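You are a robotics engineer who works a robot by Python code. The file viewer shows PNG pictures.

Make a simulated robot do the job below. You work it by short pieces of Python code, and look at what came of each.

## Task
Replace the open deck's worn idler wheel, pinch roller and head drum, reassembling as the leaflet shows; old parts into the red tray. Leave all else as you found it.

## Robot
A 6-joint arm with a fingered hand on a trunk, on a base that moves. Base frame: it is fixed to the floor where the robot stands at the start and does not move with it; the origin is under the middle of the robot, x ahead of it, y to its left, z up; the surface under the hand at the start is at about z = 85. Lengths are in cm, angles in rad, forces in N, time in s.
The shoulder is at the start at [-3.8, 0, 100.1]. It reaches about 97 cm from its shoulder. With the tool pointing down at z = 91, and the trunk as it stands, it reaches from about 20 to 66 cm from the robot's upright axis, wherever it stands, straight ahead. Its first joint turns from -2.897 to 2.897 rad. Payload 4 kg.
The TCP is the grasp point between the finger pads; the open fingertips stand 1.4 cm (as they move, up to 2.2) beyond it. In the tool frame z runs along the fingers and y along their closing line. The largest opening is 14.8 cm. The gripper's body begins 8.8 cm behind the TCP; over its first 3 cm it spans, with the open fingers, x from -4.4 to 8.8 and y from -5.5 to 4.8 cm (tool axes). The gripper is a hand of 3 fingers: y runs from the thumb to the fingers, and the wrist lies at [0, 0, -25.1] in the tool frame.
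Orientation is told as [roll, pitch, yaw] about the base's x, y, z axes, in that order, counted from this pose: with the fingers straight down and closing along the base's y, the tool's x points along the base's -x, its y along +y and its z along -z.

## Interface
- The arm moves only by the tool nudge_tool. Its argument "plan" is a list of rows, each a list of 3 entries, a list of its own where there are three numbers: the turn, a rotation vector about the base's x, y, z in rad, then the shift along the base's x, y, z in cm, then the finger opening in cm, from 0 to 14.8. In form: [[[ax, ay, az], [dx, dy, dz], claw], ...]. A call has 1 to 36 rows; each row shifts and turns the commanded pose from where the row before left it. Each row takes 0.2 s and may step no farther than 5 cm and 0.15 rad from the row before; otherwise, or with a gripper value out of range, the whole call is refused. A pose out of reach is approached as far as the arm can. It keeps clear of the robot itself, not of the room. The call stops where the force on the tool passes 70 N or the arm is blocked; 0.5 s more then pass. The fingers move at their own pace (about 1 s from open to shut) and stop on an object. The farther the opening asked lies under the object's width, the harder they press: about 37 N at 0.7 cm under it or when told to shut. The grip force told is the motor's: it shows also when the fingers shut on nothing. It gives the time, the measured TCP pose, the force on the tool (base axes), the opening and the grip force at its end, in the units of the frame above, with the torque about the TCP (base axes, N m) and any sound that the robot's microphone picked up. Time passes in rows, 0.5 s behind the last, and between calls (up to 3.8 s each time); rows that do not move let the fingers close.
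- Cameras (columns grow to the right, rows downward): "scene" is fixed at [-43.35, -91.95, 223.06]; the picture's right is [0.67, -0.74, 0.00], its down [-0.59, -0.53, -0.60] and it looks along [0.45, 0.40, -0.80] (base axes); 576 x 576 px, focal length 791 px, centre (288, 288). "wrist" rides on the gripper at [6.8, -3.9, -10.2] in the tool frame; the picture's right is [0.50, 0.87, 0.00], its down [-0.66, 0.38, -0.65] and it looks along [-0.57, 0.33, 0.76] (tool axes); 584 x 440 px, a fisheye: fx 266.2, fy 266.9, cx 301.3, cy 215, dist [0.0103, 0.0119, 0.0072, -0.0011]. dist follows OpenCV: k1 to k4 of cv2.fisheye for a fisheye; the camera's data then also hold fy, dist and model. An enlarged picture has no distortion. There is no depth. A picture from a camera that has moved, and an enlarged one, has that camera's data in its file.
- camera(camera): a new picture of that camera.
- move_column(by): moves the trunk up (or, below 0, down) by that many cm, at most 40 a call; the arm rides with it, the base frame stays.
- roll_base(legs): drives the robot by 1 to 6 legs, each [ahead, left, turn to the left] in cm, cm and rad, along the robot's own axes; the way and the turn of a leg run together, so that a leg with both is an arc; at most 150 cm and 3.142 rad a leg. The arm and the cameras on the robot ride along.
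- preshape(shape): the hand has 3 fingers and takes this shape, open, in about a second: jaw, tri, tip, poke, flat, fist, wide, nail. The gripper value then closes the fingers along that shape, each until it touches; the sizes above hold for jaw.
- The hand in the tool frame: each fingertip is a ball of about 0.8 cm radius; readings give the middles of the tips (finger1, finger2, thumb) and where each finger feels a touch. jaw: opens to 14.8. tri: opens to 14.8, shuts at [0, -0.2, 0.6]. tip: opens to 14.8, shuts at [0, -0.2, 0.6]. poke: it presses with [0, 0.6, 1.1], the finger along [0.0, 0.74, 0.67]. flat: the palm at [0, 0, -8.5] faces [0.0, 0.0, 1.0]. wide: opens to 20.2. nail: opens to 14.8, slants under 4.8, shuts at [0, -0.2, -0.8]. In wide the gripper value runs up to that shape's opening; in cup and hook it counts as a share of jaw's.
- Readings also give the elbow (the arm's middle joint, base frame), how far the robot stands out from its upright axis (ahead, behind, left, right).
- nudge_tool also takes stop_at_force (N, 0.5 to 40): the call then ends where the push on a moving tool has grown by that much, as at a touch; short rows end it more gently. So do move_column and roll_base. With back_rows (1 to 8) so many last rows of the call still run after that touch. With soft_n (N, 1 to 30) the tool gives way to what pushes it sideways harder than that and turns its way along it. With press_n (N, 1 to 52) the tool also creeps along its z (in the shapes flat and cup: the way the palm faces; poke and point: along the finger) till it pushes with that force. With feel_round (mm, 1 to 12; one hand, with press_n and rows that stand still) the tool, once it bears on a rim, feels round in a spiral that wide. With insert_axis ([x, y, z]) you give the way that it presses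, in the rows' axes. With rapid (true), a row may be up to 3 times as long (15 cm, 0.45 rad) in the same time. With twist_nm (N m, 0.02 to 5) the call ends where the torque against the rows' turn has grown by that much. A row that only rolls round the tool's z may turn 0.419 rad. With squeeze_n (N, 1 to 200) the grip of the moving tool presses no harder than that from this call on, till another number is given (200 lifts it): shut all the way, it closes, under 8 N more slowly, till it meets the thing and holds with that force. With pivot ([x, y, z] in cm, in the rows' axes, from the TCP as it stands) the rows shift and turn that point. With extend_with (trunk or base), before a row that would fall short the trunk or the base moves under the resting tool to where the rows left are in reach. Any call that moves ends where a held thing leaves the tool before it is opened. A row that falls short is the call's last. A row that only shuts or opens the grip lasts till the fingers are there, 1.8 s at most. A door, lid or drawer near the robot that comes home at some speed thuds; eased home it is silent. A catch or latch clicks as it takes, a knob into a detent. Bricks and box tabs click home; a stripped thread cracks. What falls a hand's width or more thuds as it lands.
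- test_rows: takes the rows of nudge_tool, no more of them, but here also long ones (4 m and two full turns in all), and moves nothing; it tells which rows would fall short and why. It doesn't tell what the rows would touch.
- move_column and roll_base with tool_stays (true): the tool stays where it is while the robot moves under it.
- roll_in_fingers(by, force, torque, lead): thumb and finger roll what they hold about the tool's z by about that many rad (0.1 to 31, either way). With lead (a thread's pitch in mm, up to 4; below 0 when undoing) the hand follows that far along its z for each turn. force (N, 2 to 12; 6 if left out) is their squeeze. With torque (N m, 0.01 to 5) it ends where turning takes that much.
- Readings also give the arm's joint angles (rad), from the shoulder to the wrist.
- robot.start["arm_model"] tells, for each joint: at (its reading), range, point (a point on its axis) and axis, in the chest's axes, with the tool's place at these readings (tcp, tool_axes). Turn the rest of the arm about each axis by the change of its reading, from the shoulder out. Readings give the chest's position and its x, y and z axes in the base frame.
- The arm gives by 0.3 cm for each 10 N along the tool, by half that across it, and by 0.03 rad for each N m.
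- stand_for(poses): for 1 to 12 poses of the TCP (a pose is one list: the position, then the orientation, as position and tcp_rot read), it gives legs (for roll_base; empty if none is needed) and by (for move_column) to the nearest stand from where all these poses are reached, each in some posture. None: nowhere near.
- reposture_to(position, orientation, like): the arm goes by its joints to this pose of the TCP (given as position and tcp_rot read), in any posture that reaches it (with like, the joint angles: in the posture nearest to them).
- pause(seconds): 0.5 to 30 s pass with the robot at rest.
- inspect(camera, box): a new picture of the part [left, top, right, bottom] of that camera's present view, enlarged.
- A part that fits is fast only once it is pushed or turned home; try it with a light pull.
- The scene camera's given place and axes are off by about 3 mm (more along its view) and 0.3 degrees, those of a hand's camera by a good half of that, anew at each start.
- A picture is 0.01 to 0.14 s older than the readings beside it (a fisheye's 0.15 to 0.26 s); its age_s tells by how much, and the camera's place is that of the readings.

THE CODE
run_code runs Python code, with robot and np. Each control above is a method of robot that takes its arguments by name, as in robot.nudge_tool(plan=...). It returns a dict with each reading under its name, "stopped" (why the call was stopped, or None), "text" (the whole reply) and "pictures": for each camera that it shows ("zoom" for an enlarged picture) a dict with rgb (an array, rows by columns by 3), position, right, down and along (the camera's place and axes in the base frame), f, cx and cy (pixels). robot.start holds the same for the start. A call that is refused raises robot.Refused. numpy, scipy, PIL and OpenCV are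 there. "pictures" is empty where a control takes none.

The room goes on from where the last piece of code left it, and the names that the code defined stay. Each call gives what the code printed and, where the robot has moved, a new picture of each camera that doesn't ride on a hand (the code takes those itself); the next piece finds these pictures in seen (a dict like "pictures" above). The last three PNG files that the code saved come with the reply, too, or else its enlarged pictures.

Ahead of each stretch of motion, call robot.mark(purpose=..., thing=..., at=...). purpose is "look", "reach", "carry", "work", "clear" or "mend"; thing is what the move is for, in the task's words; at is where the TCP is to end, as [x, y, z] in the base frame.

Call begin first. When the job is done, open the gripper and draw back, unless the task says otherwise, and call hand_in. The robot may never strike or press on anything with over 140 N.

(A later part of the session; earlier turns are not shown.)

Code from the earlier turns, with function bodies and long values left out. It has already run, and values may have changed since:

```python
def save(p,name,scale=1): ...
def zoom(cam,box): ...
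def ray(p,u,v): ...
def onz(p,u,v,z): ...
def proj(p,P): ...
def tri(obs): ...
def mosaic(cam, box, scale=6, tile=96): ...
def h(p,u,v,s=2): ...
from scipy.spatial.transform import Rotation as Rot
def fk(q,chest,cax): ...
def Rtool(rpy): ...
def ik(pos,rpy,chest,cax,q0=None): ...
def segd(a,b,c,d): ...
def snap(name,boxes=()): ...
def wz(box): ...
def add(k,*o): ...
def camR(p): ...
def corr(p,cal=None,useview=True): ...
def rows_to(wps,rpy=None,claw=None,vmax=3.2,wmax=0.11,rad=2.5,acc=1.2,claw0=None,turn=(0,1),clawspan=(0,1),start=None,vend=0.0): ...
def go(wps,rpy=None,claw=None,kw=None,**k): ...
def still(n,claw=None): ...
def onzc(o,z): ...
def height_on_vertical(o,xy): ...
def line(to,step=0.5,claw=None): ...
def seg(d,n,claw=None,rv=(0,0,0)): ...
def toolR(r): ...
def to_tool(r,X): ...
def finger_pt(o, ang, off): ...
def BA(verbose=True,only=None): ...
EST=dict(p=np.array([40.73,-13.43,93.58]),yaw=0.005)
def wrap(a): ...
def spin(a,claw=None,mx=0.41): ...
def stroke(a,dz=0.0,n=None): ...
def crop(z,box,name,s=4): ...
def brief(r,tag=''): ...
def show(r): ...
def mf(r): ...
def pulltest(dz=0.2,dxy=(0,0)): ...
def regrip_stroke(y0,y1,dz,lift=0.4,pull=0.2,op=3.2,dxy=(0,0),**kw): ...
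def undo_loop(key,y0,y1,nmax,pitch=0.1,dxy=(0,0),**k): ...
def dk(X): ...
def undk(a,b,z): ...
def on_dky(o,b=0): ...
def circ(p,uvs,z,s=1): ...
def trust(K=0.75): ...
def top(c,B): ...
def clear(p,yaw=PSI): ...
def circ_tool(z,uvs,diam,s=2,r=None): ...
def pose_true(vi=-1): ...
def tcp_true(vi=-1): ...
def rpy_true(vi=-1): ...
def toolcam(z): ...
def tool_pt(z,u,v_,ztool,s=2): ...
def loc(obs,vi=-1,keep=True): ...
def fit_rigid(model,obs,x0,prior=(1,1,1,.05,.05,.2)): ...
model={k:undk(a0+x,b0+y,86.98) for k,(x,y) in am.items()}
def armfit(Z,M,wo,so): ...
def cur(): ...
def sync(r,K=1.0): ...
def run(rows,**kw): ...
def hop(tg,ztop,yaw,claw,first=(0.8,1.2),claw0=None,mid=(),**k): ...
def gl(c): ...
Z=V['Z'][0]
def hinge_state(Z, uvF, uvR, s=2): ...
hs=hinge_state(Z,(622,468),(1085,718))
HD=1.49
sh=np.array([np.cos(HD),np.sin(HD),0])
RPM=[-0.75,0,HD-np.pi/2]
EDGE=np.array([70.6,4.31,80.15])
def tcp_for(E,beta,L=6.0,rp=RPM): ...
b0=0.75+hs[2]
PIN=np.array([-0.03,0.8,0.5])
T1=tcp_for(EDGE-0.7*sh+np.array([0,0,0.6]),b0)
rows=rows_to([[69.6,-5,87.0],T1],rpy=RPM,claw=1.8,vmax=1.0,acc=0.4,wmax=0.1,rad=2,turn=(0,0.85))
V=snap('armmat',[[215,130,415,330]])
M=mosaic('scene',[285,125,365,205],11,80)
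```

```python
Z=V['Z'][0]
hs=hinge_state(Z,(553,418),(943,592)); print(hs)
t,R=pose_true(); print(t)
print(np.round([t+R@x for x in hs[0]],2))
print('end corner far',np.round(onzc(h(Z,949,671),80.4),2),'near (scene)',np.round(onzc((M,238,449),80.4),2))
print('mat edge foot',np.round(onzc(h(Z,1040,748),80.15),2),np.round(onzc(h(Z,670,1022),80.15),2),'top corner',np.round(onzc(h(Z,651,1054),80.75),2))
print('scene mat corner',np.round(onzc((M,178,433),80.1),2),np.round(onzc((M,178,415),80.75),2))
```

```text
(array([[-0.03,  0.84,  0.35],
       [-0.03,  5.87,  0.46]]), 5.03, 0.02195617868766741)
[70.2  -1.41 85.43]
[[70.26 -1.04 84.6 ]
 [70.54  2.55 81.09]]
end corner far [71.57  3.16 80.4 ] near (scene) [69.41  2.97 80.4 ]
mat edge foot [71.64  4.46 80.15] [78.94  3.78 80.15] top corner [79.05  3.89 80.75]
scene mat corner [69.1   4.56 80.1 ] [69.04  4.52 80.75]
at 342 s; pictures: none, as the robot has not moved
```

```python
bA=0.772
def arc_rows(b_from,b_to,n,L=6.0,c=1.8):
    bs=np.linspace(b_from,b_to,n+1)
    ps=np.array([-L*np.cos(b)*sh+np.array([0,0,L*np.sin(b)]) for b in bs])
    return [[[0,0,0],d.tolist(),c] for d in np.diff(ps,axis=0)]
rows=seg(1.35*sh+np.array([0,0,0.1]),4,1.8)+arc_rows(bA,1.95,20)
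pe=cur()[0]+np.sum([x[1] for x in rows],0)
robot.mark(purpose='mend',thing='blue arm: swing it over at the mat edge',at=[float(x) for x in pe])
r=run(rows,stop_at_force=3)
V=snap('armmat2',[[215,110,415,310]]); save(V['Z'][0],'z.png',2)
M=mosaic('scene',[270,110,350,190],11,80); save(M,'m.png')
```

```text
t 347.2 pos [70.65, 6.44, 86.71] rot [-0.75, 0.003, -0.081] F [0.2, 0.0, -0.4] T [-0.03, 0.0, 0.02] w 2.16 g 0.9 stop None
    fingertips: [[1.52, 0.84, 0.6], [-1.52, 0.77, 0.62], [-0.01, -1.87, 0.52]]
    joints allow a turn about the tool's z of: [3.84, -2.094]
at 347 s; pictures: scene, z.png, m.png
```

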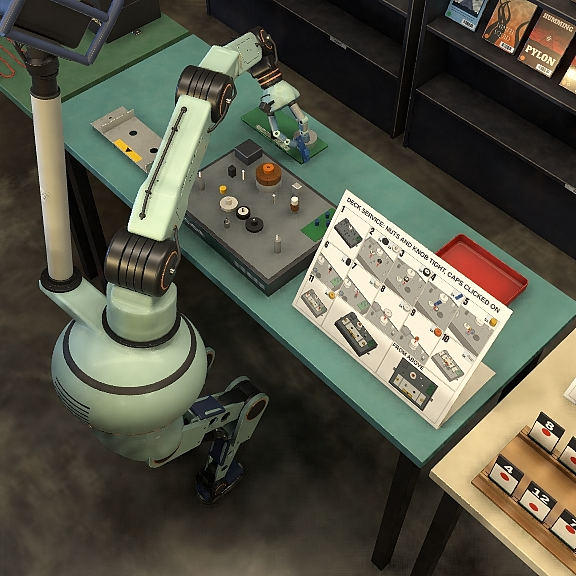

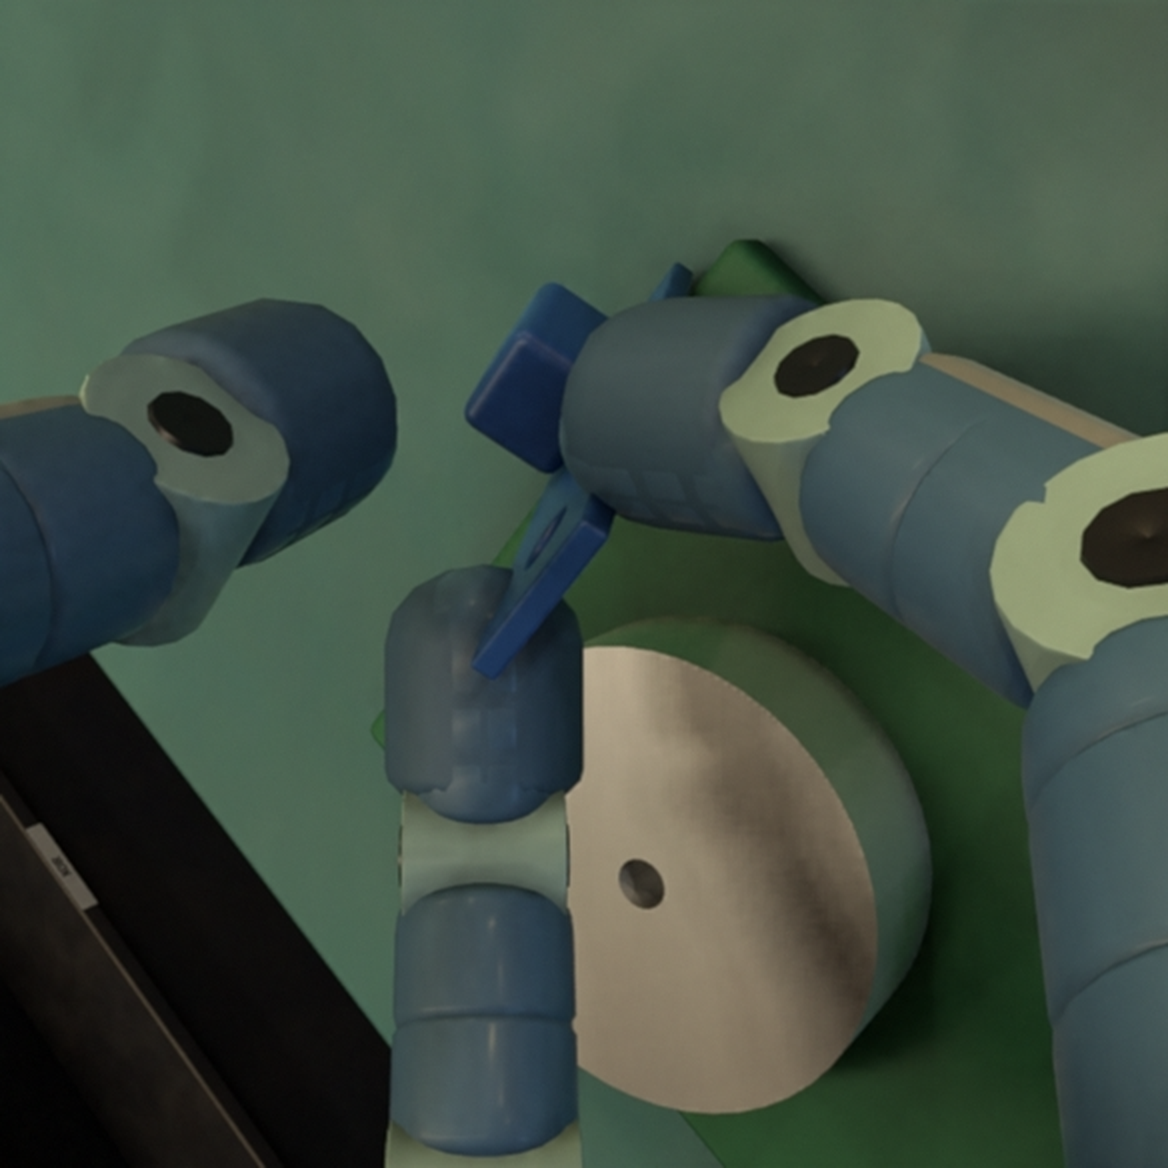

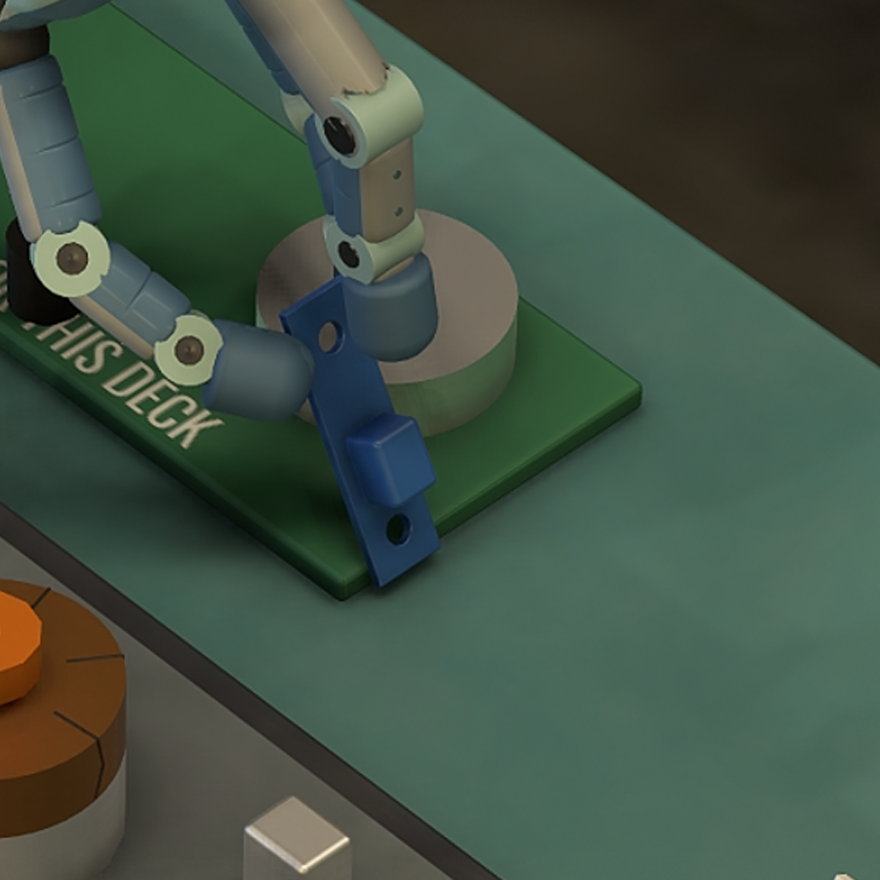

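```python
Z=V['Z'][0]
t,R=pose_true(); print(t)
for nm,o in [('front hole',[h(Z,547,533),(M,330,336)]),('near top corner',[h(Z,596,508),(M,279,315)]),('far top corner',[h(Z,474,664),(M,337,278)]),('near low corner',[h(Z,677,264),(M,381,586)])]:
    q_=tri(o); print(nm,q_,'tool',np.round(R.T@(q_[0]-t),2))
for uv in [(547,533),(485,668),(603,512)]:
    a=tool_pt(Z,uv[0],uv[1],0.0); b=tool_pt(Z,uv[0],uv[1],1.0)
    print(uv,[np.round(a+(x-a[0])/(b[0]-a[0])*(b-a),2).tolist() for x in (-0.98,0,0.98)])
print(np.round([t+R@np.array(x) for x in r['fingertips']],2))
```

```text
[70.81  6.49 86.71]
front hole (array([70.8 ,  6.69, 85.8 ]), [0.17533443335090923, 0.1753344333509056]) tool [0.02 0.76 0.53]
near top corner (array([69.75,  7.34, 86.74]), [0.16057099513034556, 0.1605709951303513]) tool [ 1.13  0.54 -0.54]
far top corner (array([71.66,  7.2 , 86.81]), [0.2726959134585716, 0.27269591345859157]) tool [-0.79  0.5  -0.61]
near low corner (array([69.72,  4.  , 80.39]), [0.1965028363238996, 0.19650283632391574]) tool [0.86 2.44 6.38]
(547, 533) [[-0.98, 1.4, 1.98], [0.0, 0.75, 0.45], [0.98, 0.1, -1.08]]
(485, 668) [[-0.98, 0.62, -0.62], [0.0, 0.07, -1.82], [0.98, -0.49, -3.03]]
(603, 512) [[-0.98, 2.2, 2.91], [0.0, 1.45, 1.26], [0.98, 0.7, -0.38]]
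[[69.31  6.82 85.7 ]
 [72.33  6.51 85.73]
 [70.68  4.78 87.61]]
at 347 s; pictures: none, as the robot has not moved
```

```python
import cv2
from PIL import Image
def overlay(pic,pts,name,s=1,rad=0.8):
    im=cv2.resize(np.ascontiguousarray(pic['rgb']),None,fx=s,fy=s,interpolation=cv2.INTER_CUBIC)
    pc=corr(pic)
    for X in pts:
        uv=np.array(proj(pc,X))*s
        rp=rad*pc['f']*s/np.dot(X-np.array(pc['position']),pc['along'])
        cv2.circle(im,(int(uv[0]),int(uv[1])),3,(255,0,0),-1); cv2.circle(im,(int(uv[0]),int(uv[1])),int(rp),(255,255,0),1)
    Image.fromarray(im).save(name)
V=snap('armmat3',[[260,140,360,240]]); Z2=V['Z'][0]
t,R=pose_true()
tips=[t+R@np.array(x) for x in r['fingertips']]
overlay(Z2,tips,'z.png',2)
M=mosaic('scene',[283,125,323,165],22,40); overlay(M,tips,'m.png',1)
```

```text
at 347 s; pictures: z.png, m.png
```

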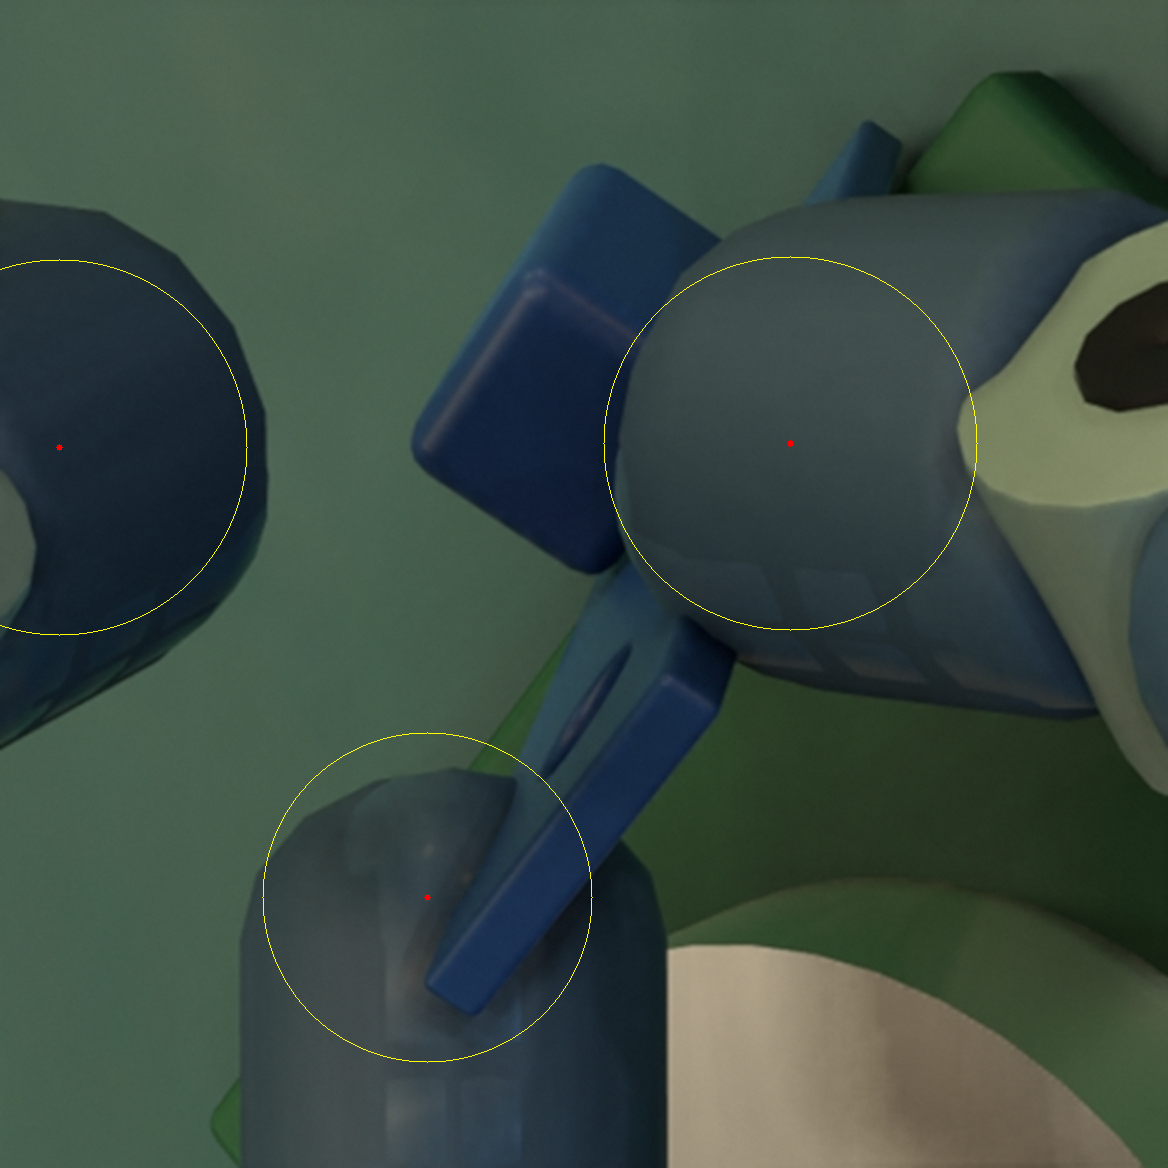

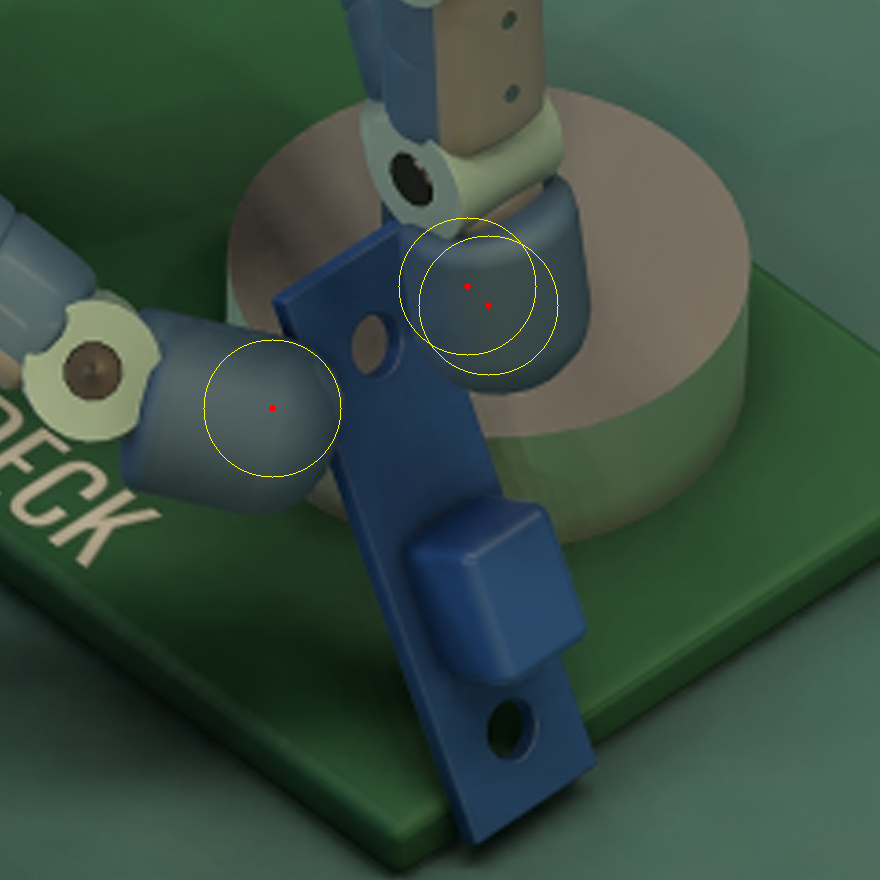

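```python
robot.mark(purpose='mend',thing='blue arm: lay it down block up',at=[70.8,8.1,85.3])
pth=np.array([[2.2,4.95],[2.55,4.73],[2.9,4.47],[3.22,4.18],[3.52,3.86],[3.8,3.52]])
rows=[[[0,0,0],(d[0]*sh+np.array([-0.03,0,d[1]])).tolist(),1.8] for d in np.diff(pth,axis=0)]+still(1,1.8)
r=run(rows,stop_at_force=3)
V=snap('armmat4',[[215,110,415,310]]); save(V['Z'][0],'z.png',2)
M=mosaic('scene',[270,110,350,190],11,80); save(M,'m.png')
```

```text
t 348.7 pos [70.78, 8.15, 85.25] rot [-0.75, 0.003, -0.081] F [-0.8, 0.6, -0.2] T [0.02, 0.01, -0.02] w 1.79 g 0.1 stop None
    fingertips: [[1.52, 0.84, 0.6], [-1.53, 0.92, 0.58], [-0.02, -1.68, 0.56]]
    joints allow a turn about the tool's z of: [3.84, -2.094]
at 349 s; pictures: scene, z.png, m.png
```

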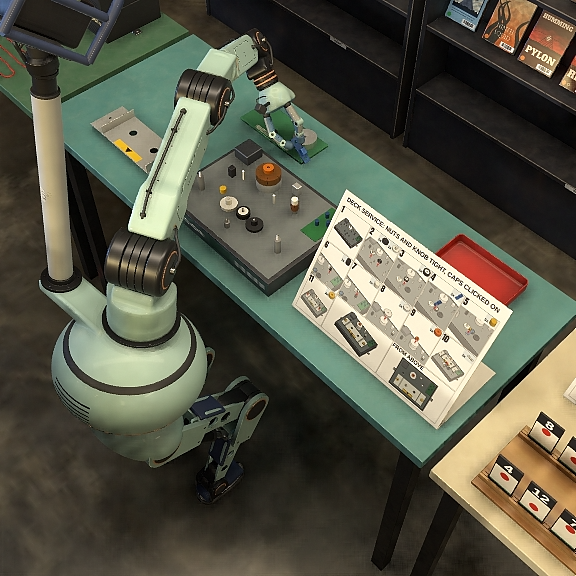

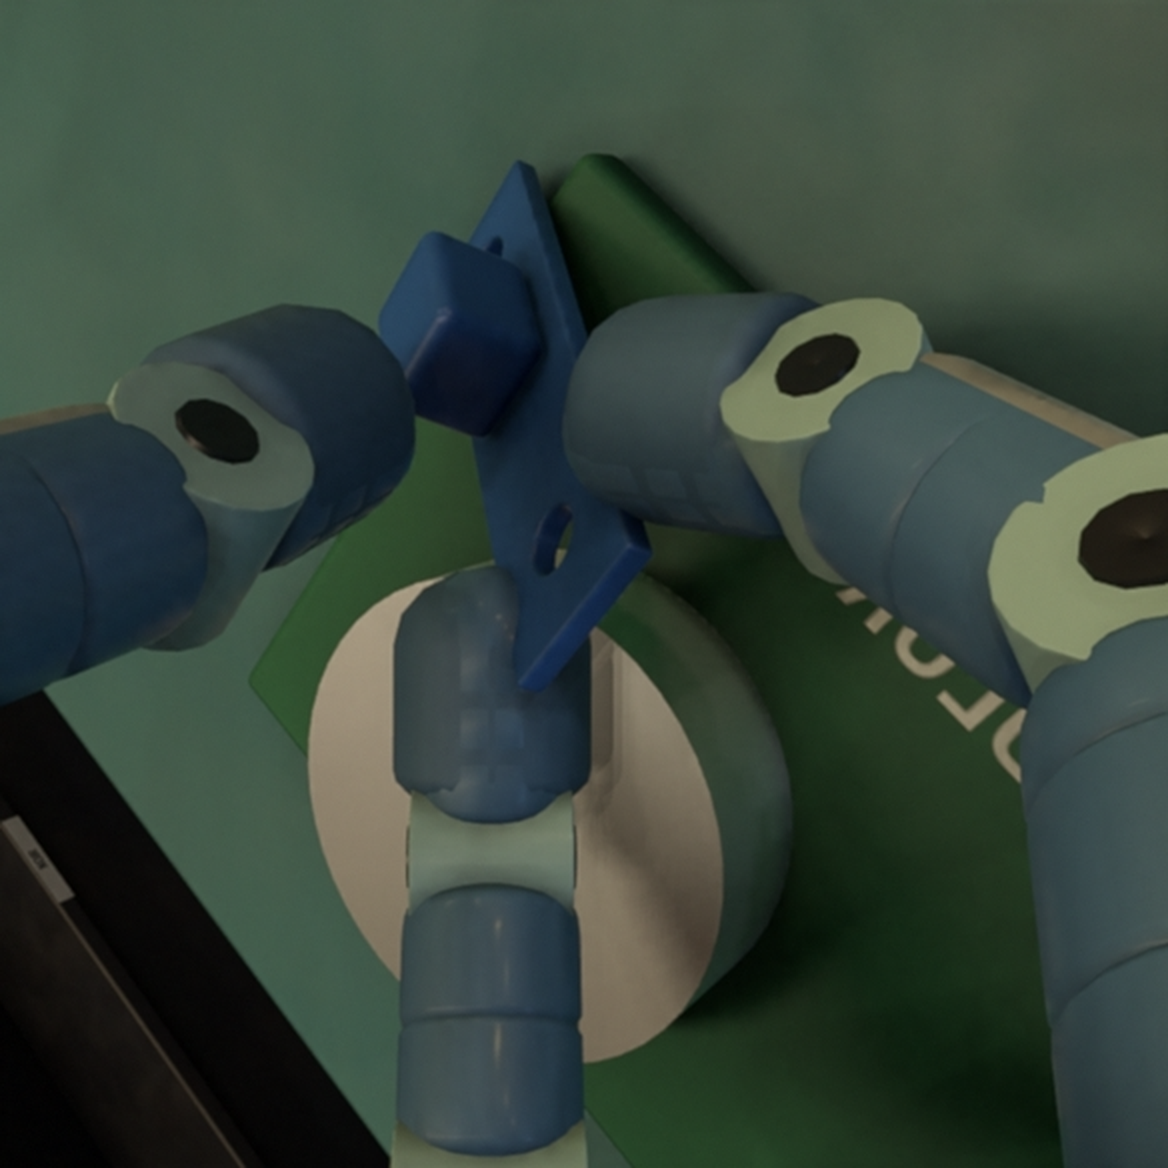

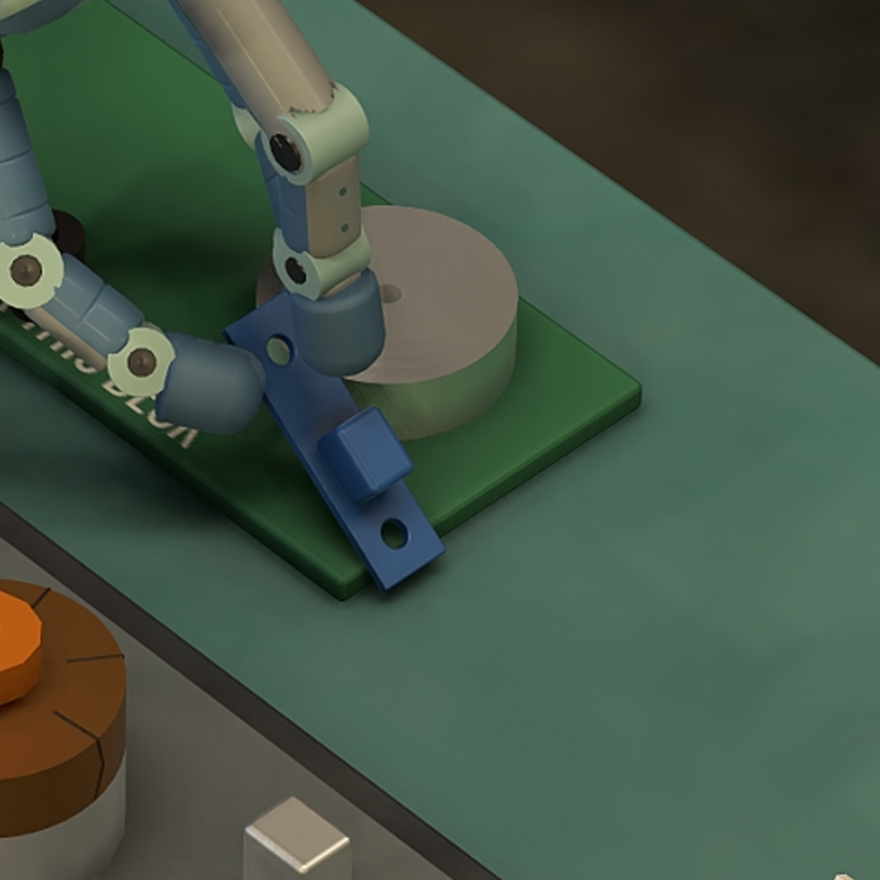

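```python
r=run([[[0,0,0],[-0.05,0,0],2.3],[[0,0,0],[0,0,0.05],2.7],[[0,0,0],[0,0,0.1],3.2],[[0,0,0],[0,0,0.1],3.6]]+still(3,3.6))
print(r['text'][:500])
V=snap('armmat5',[[215,90,415,290]]); save(V['Z'][0],'z.png',2)
M=mosaic('scene',[270,110,350,190],11,80); save(M,'m.png')
```

```text
t 350.7 pos [70.68, 8.0, 85.36] rot [-0.75, 0.003, -0.081] F [-1.2, -0.3, -0.9] T [0.0, 0.0, 0.0] w 3.54 g 0.1 stop None
    mean force: [0.05, 0.12, 0.12]
    fingertips: [[2.31, 1.33, 0.61], [-2.21, 1.36, 0.61], [-0.03, -2.63, 0.66]]
    joints allow a turn about the tool's z of: [3.84, -2.094]
t: 350.7
position: [70.68, 8.0, 85.36]
tcp_rot: [-0.75, 0.003, -0.081]
ft_force: [-1.2, -0.3, -0.9]
mean force: [0.05, 0.12, 0.12]
ft_torque: [0.0, 0.0, 0.0]
grip_width: 3.54
grasp_force: 0.1
shape: wide
fingertips: [[2.31, 1.33, 0.61], [-2.21, 1.36, 0.61], [-0.03, -2.63, 0.66]]
joint angles: [-0.461, 0.897, 0.0, 0.923, -0.705, 1.607, -0.876]
elbow: [43.31, 9.82, 114.42]
joints allow a turn about the tool's z of: [3.84, -2.094]
trunk travel left (down, up): [-15.0, 16.7]
robot x, y, heading: [14
at 351 s; pictures: scene, z.png, m.png
```

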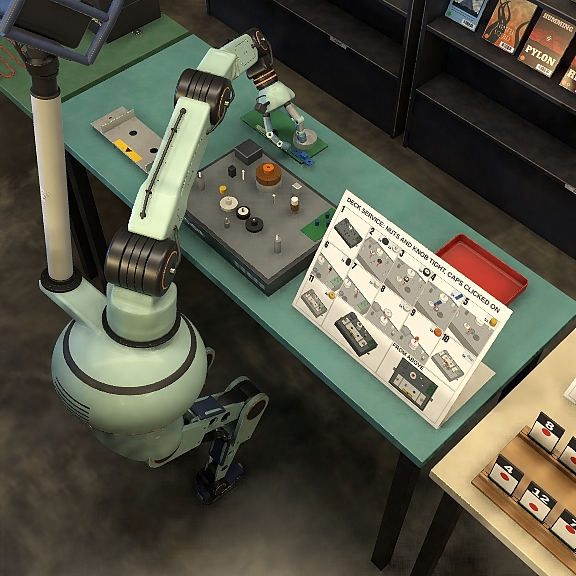

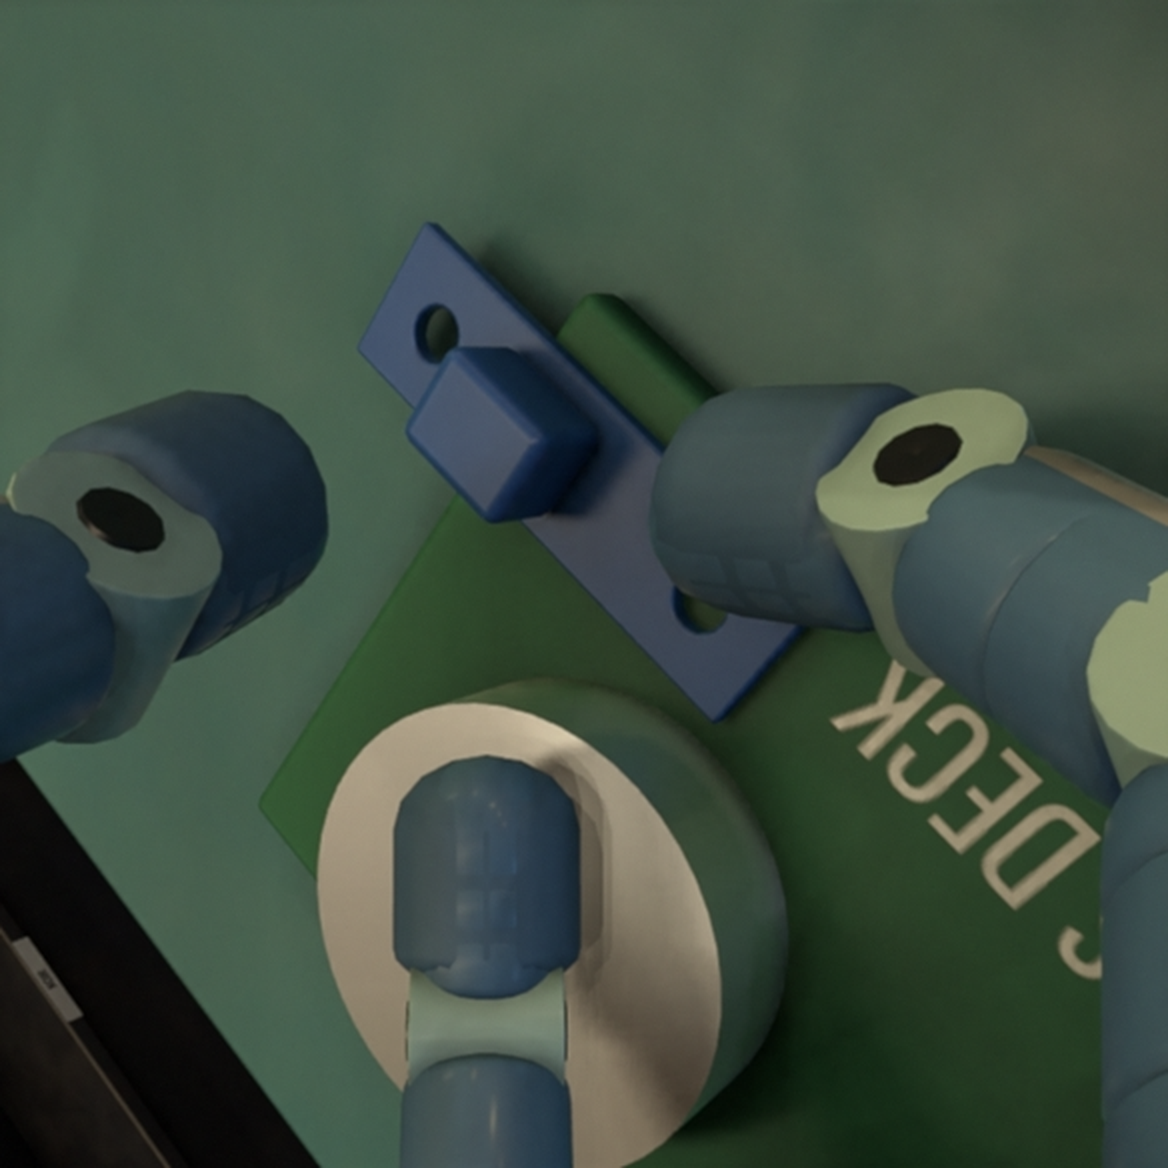

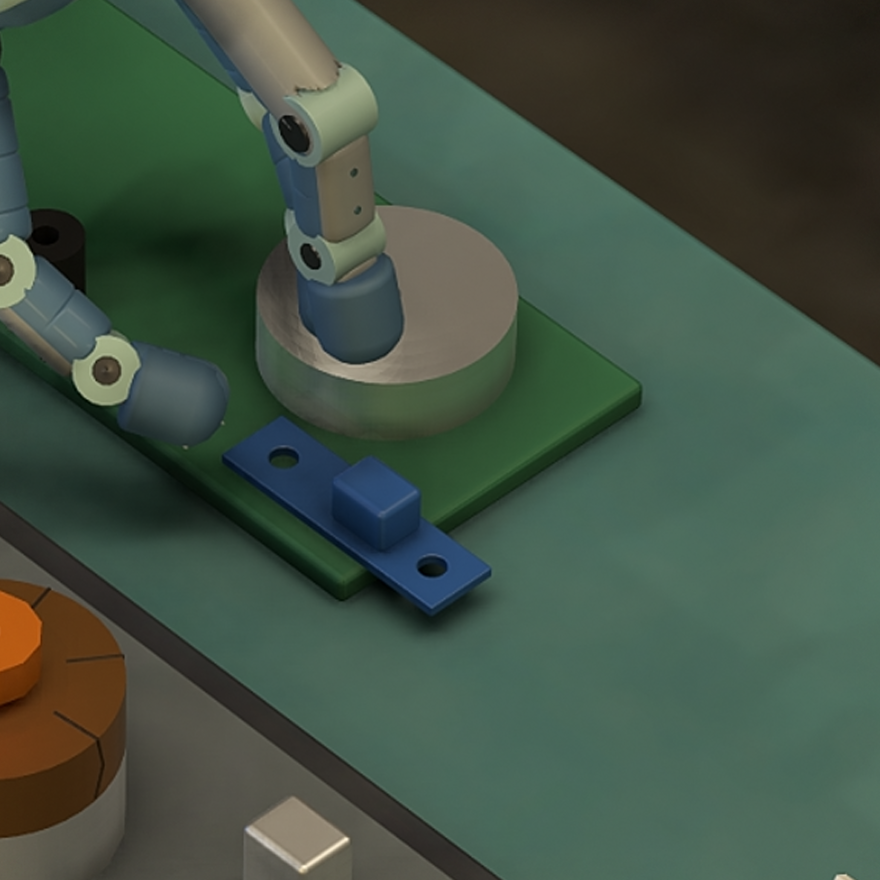

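```python
Z=V['Z'][0]
fhs=onzc((M,284,457),81.0); rhs=onzc((M,432,566),81.0)
print(fhs,rhs,np.linalg.norm(fhs-rhs), onzc(h(Z,700,606),81.0),onzc(h(Z,437,333),81.0))
uf=(fhs-rhs)[:2]/np.linalg.norm((fhs-rhs)[:2]); thd=np.arctan2(uf[1],uf[0]); YD=thd+np.pi/2-2*np.pi
blk=fhs[:2]-3.02*uf; print(thd,YD,blk)
def smooth(x): x=np.clip(x,0,1); return x*x*(3-2*x)
def ramp(x,a=0.15):
    x=np.clip(x,0,1); v=1/(1-a)
    return np.where(x<a,v*x*x/(2*a),np.where(x>1-a,1-v*(1-x)**2/(2*a),v*(x-a/2)))
p0,o0=cur(); N=28; ss=np.linspace(0,1,N+1)
ax=np.array([np.cos(o0[2]),np.sin(o0[2]),0])
Rs=[Rot.from_rotvec(ax*o0[0]*(1-smooth(s_/0.55)))*Rot.from_euler('z',o0[2]+(YD-o0[2])*float(ramp((s_-0.05)/0.95,0.2))) for s_ in ss]
pe=np.array([blk[0],blk[1],84.2])
Ps=[np.r_[p0[:2]+(pe[:2]-p0[:2])*smooth(s_/0.8),p0[2]+(87.0-p0[2])*smooth(s_/0.2)+(pe[2]-87.0)*smooth((s_-0.6)/0.4)] for s_ in ss]
rows=[[(Rs[i+1]*Rs[i].inv()).as_rotvec().tolist(),(Ps[i+1]-Ps[i]).tolist(),3.6 if i<6 else 2.5] for i in range(N)]
print(max(np.linalg.norm(x[0]) for x in rows))
if max(np.linalg.norm(x[0]) for x in rows)>0.149:
    N=34; ss=np.linspace(0,1,N+1)
    Rs=[Rot.from_rotvec(ax*o0[0]*(1-smooth(s_/0.55)))*Rot.from_euler('z',o0[2]+(YD-o0[2])*float(ramp((s_-0.05)/0.95,0.2))) for s_ in ss]
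    Ps=[np.r_[p0[:2]+(pe[:2]-p0[:2])*smooth(s_/0.8),p0[2]+(87.0-p0[2])*smooth(s_/0.2)+(pe[2]-87.0)*smooth((s_-0.6)/0.4)] for s_ in ss]
    rows=[[(Rs[i+1]*Rs[i].inv()).as_rotvec().tolist(),(Ps[i+1]-Ps[i]).tolist(),3.6 if i<6 else 2.5] for i in range(N)]
    print(max(np.linalg.norm(x[0]) for x in rows))
tr=robot.test_rows(plan=rows)['text']; print(tr[:300])
if 'every row is in reach' in tr:
    robot.mark(purpose='reach',thing='blue arm',at=[float(blk[0]),float(blk[1]),82.4])
    r=run(rows)
    EST['yaw']=YD+wrap(r['tcp_rot'][2]-YD); EST['tilt']=np.array(r['tcp_rot'][:2])
    V=snap('armre',[[215,110,395,290]]); save(V['Z'][0],'z.png',2)
    M=mosaic('scene',[270,120,340,190],13,70); save(M,'m.png'); print(EST)
```

```text
[70.99  8.12 81.  ] [70.59  3.12 81.  ] 5.008862259659968 [70.91  8.12 81.  ] [70.46  3.05 81.  ]
1.4905745655626677 -3.2218144148220222 [70.75  5.11]
0.16445626590134205
0.13546550333735263
every row is in reach
fingertips at the last pose, as now bent (base frame): [[72.9, 3.7, 83.6], [68.4, 4.0, 83.6], [70.9, 7.7, 83.6]]
t 357.7 pos [70.69, 5.21, 84.18] rot [-0.002, -0.008, 3.069] F [0.9, 0.1, -0.5] T [0.01, -0.02, 0.0] w 2.5 g 0.1 stop None
    fingertips: [[1.72, 0.95, 0.61], [-1.87, 0.94, 0.62], [0.0, -1.94, 0.58]]
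    joints allow a turn about the tool's z of: [1.047, -4.712]
{'p': array([70.72,  5.15, 84.19]), 'yaw': np.float64(-3.2141853071795854), 'tilt': array([-0.  , -0.01])}
at 358 s; pictures: scene, z.png, m.png
```

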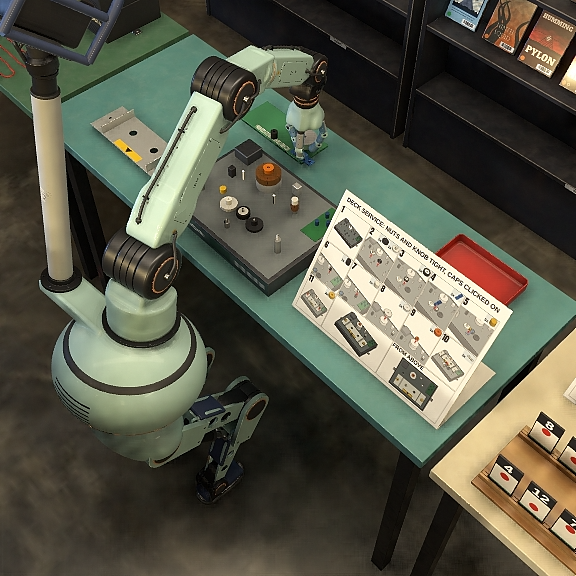

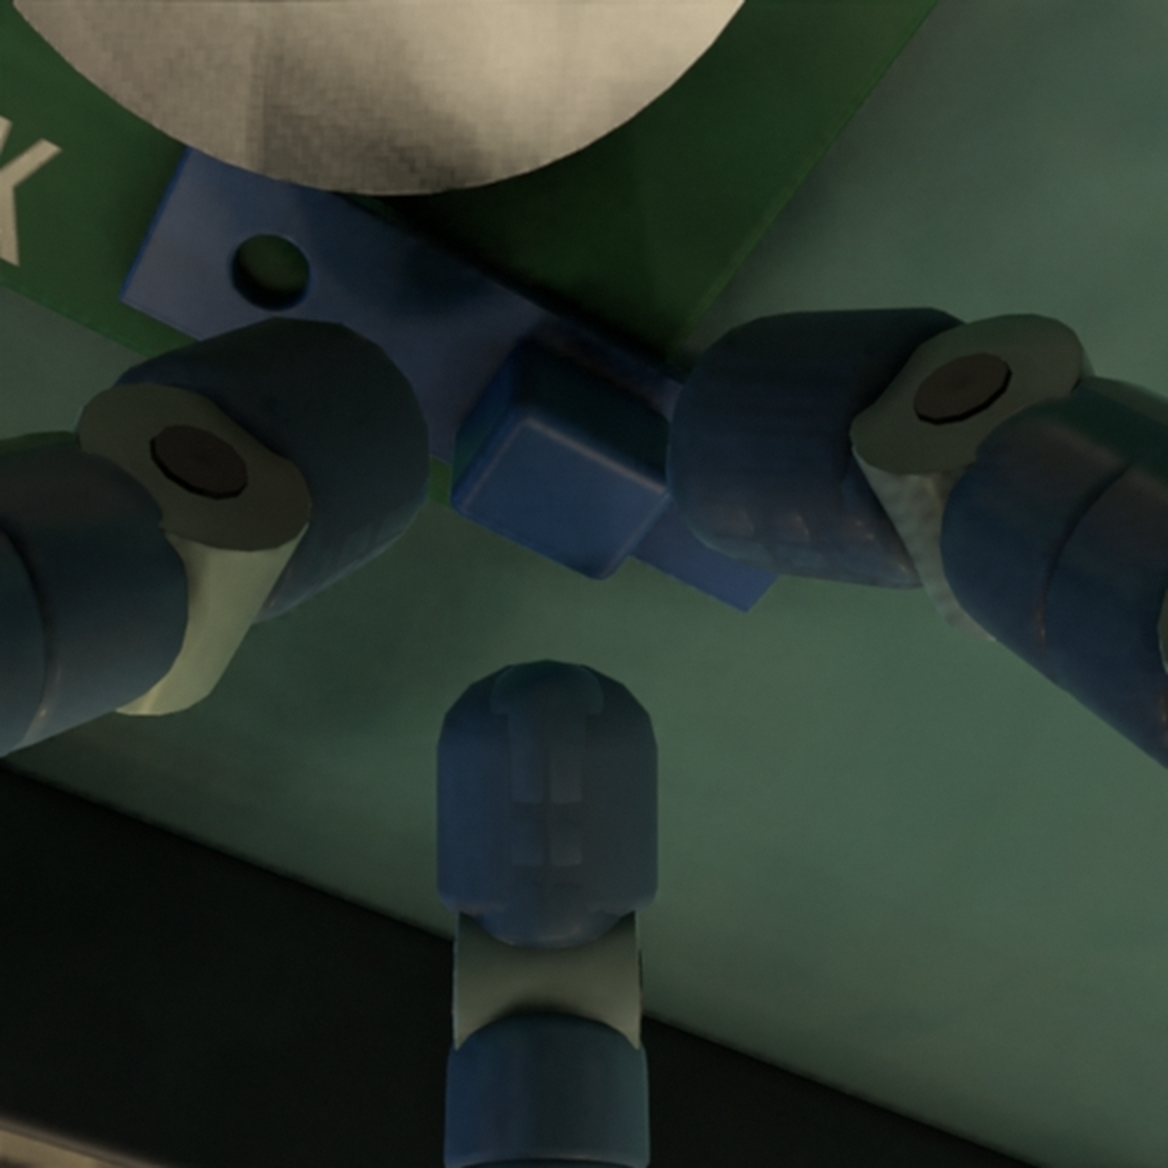

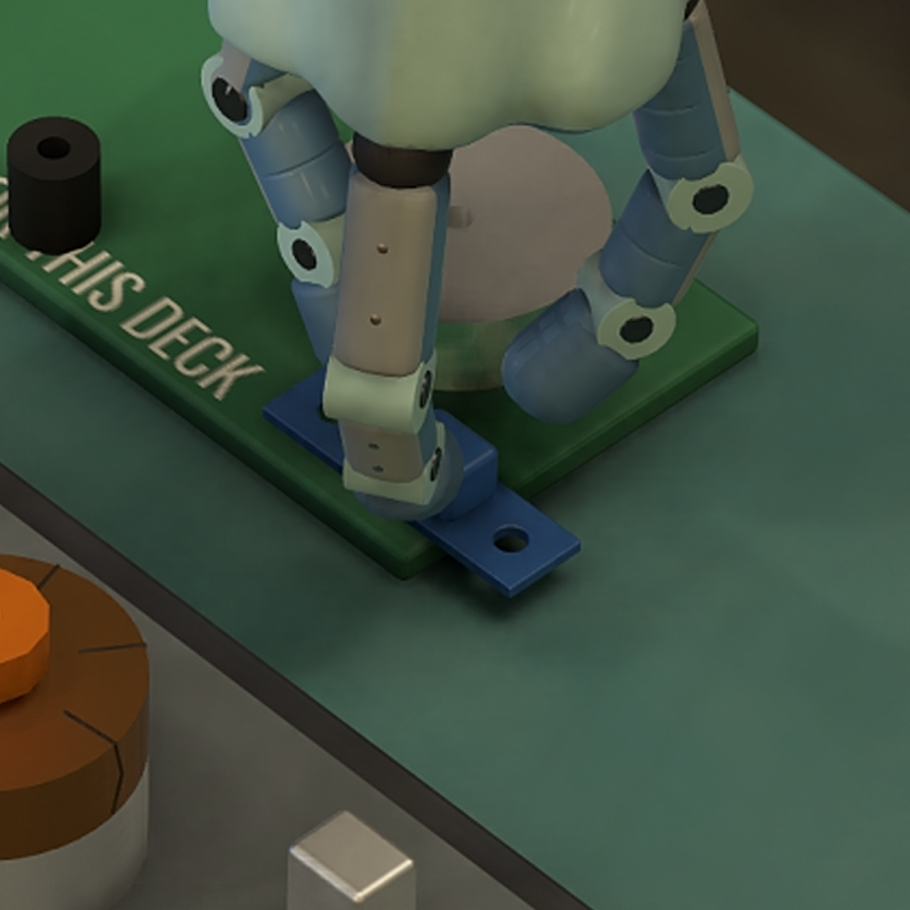

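```python
Z=V['Z'][0]
for zt in (3.1,3.2,3.3):
    a=tool_pt(Z,121,298,zt); b=tool_pt(Z,747,611,zt); print(zt,np.round(a,2),np.round(b,2),np.linalg.norm(a-b),np.round(tool_pt(Z,271,273,zt),2))
c_=np.array([tool_pt(Z,u,v,1.97) for u,v in [(523,412),(668,492),(601,578),(452,503)]]); print(np.round(c_,2),c_.mean(0))
print(model)
```

```text
3.1 [-1.04 -3.88  3.1 ] [-1.19  3.23  3.1 ] 7.110419401719174 [-0.11 -2.78  3.1 ]
3.2 [-1.1  -3.88  3.2 ] [-1.25  3.28  3.2 ] 7.163545137853845 [-0.17 -2.77  3.2 ]
3.3 [-1.15 -3.88  3.3 ] [-1.31  3.33  3.3 ] 7.2166708739885115 [-0.22 -2.76  3.3 ]
[[ 0.36 -0.39  1.97]
 [ 0.29  1.2   1.97]
 [-0.88  1.17  1.97]
 [-0.82 -0.48  1.97]] [-0.26  0.38  1.97]
{'hA': array([38.23,  0.28, 86.98]), 'hB': array([43.22, -0.12, 86.98]), 'c1': array([37.29,  1.35, 86.98]), 'c2': array([37.13, -0.61, 86.98]), 'c3': array([44.14, -1.18, 86.98]), 'c4': array([44.29,  0.77, 86.98])}
at 358 s; pictures: none, as the robot has not moved
```

```python
t,R=pose_true()
dl=R@np.array([-0.08,0.22,0]); dl[2]=0
rows=[[[0,0,-0.01],(dl/2+np.array([0,0,-0.25])).tolist(),2.5]]*2+seg([0,0,-0.6],2,2.5)+seg([0,0,-0.6],6,2.5)
r=run(rows,stop_at_force=1.5)
r=run(still(1,2.1)+still(1,1.7)+still(4,0.9),squeeze_n=7)
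V=snap('armre2',[[215,110,395,290]]); save(V['Z'][0],'z0.png',1)
r=run(seg([0,0,0.25],1,0.9)+seg([0,0,0.65],1,0.9)+still(2,0.9))
V=snap('armre3',[[215,110,395,290]]); save(V['Z'][0],'z.png',2)
M=mosaic('scene',[270,120,340,190],13,70); save(M,'m.png'); print(EST)
```

```text
t 360.5 pos [70.48, 5.0, 82.53] rot [0.001, -0.007, 3.048] F [0.3, -0.1, 0.7] T [0.01, -0.01, 0.01] w 2.59 g 0.0 stop stopped in row 10: the force on the tool changed by as much as was asked; the commanded pose now lies on the row's line, as far along as the tool got
    fingertips: [[1.72, 0.95, 0.61], [-1.87, 0.94, 0.62], [-0.05, -2.08, 0.64]]
    joints allow a turn about the tool's z of: [1.047, -4.712]
    stopped in row 10: the force on the tool changed by as much as was asked; the commanded pose now lies on the row's line, as far along as the tool got
t 362.4 pos [70.48, 5.0, 82.53] rot [0.001, -0.007, 3.048] F [0.7, 0.2, 0.3] T [-0.03, -0.02, -0.02] w 2.11 g 7.1 stop None
    mean force: [-0.1, -0.13, -0.21]
    fingertips: [[1.27, 0.75, 0.38], [-1.29, 0.68, 0.4], [0.07, -1.65, 0.4]]
    touch: [[0.72, 0.72, 0.41], [-0.68, 0.66, 0.42], [-0.02, -0.85, 0.31]]
    joints allow a turn about the tool's z of: [1.047, -4.712]
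t 363.3 pos [70.43, 4.9, 83.41] rot [0.001, -0.007, 3.048] F [0.6, -0.7, -1.0] T [-0.03, -0.02, 0.02] w 2.11 g 7.0 stop None
    mean force: [0.08, -0.24, 0.24]
    fingertips: [[1.27, 0.75, 0.38], [-1.29, 0.68, 0.4], [0.07, -1.65, 0.4]]
    touch: [[0.67, 0.64, 0.42], [-0.78, 0.7, 0.42], [0.03, -0.88, 0.43]]
    joints allow a turn about the tool's z of: [1.047, -4.712]
{'p': array([70.46,  4.96, 83.42]), 'yaw': np.float64(-3.2351853071795866), 'tilt': array([ 0.  , -0.01])}
at 363 s; pictures: scene, z0.png, z.png, m.png
```

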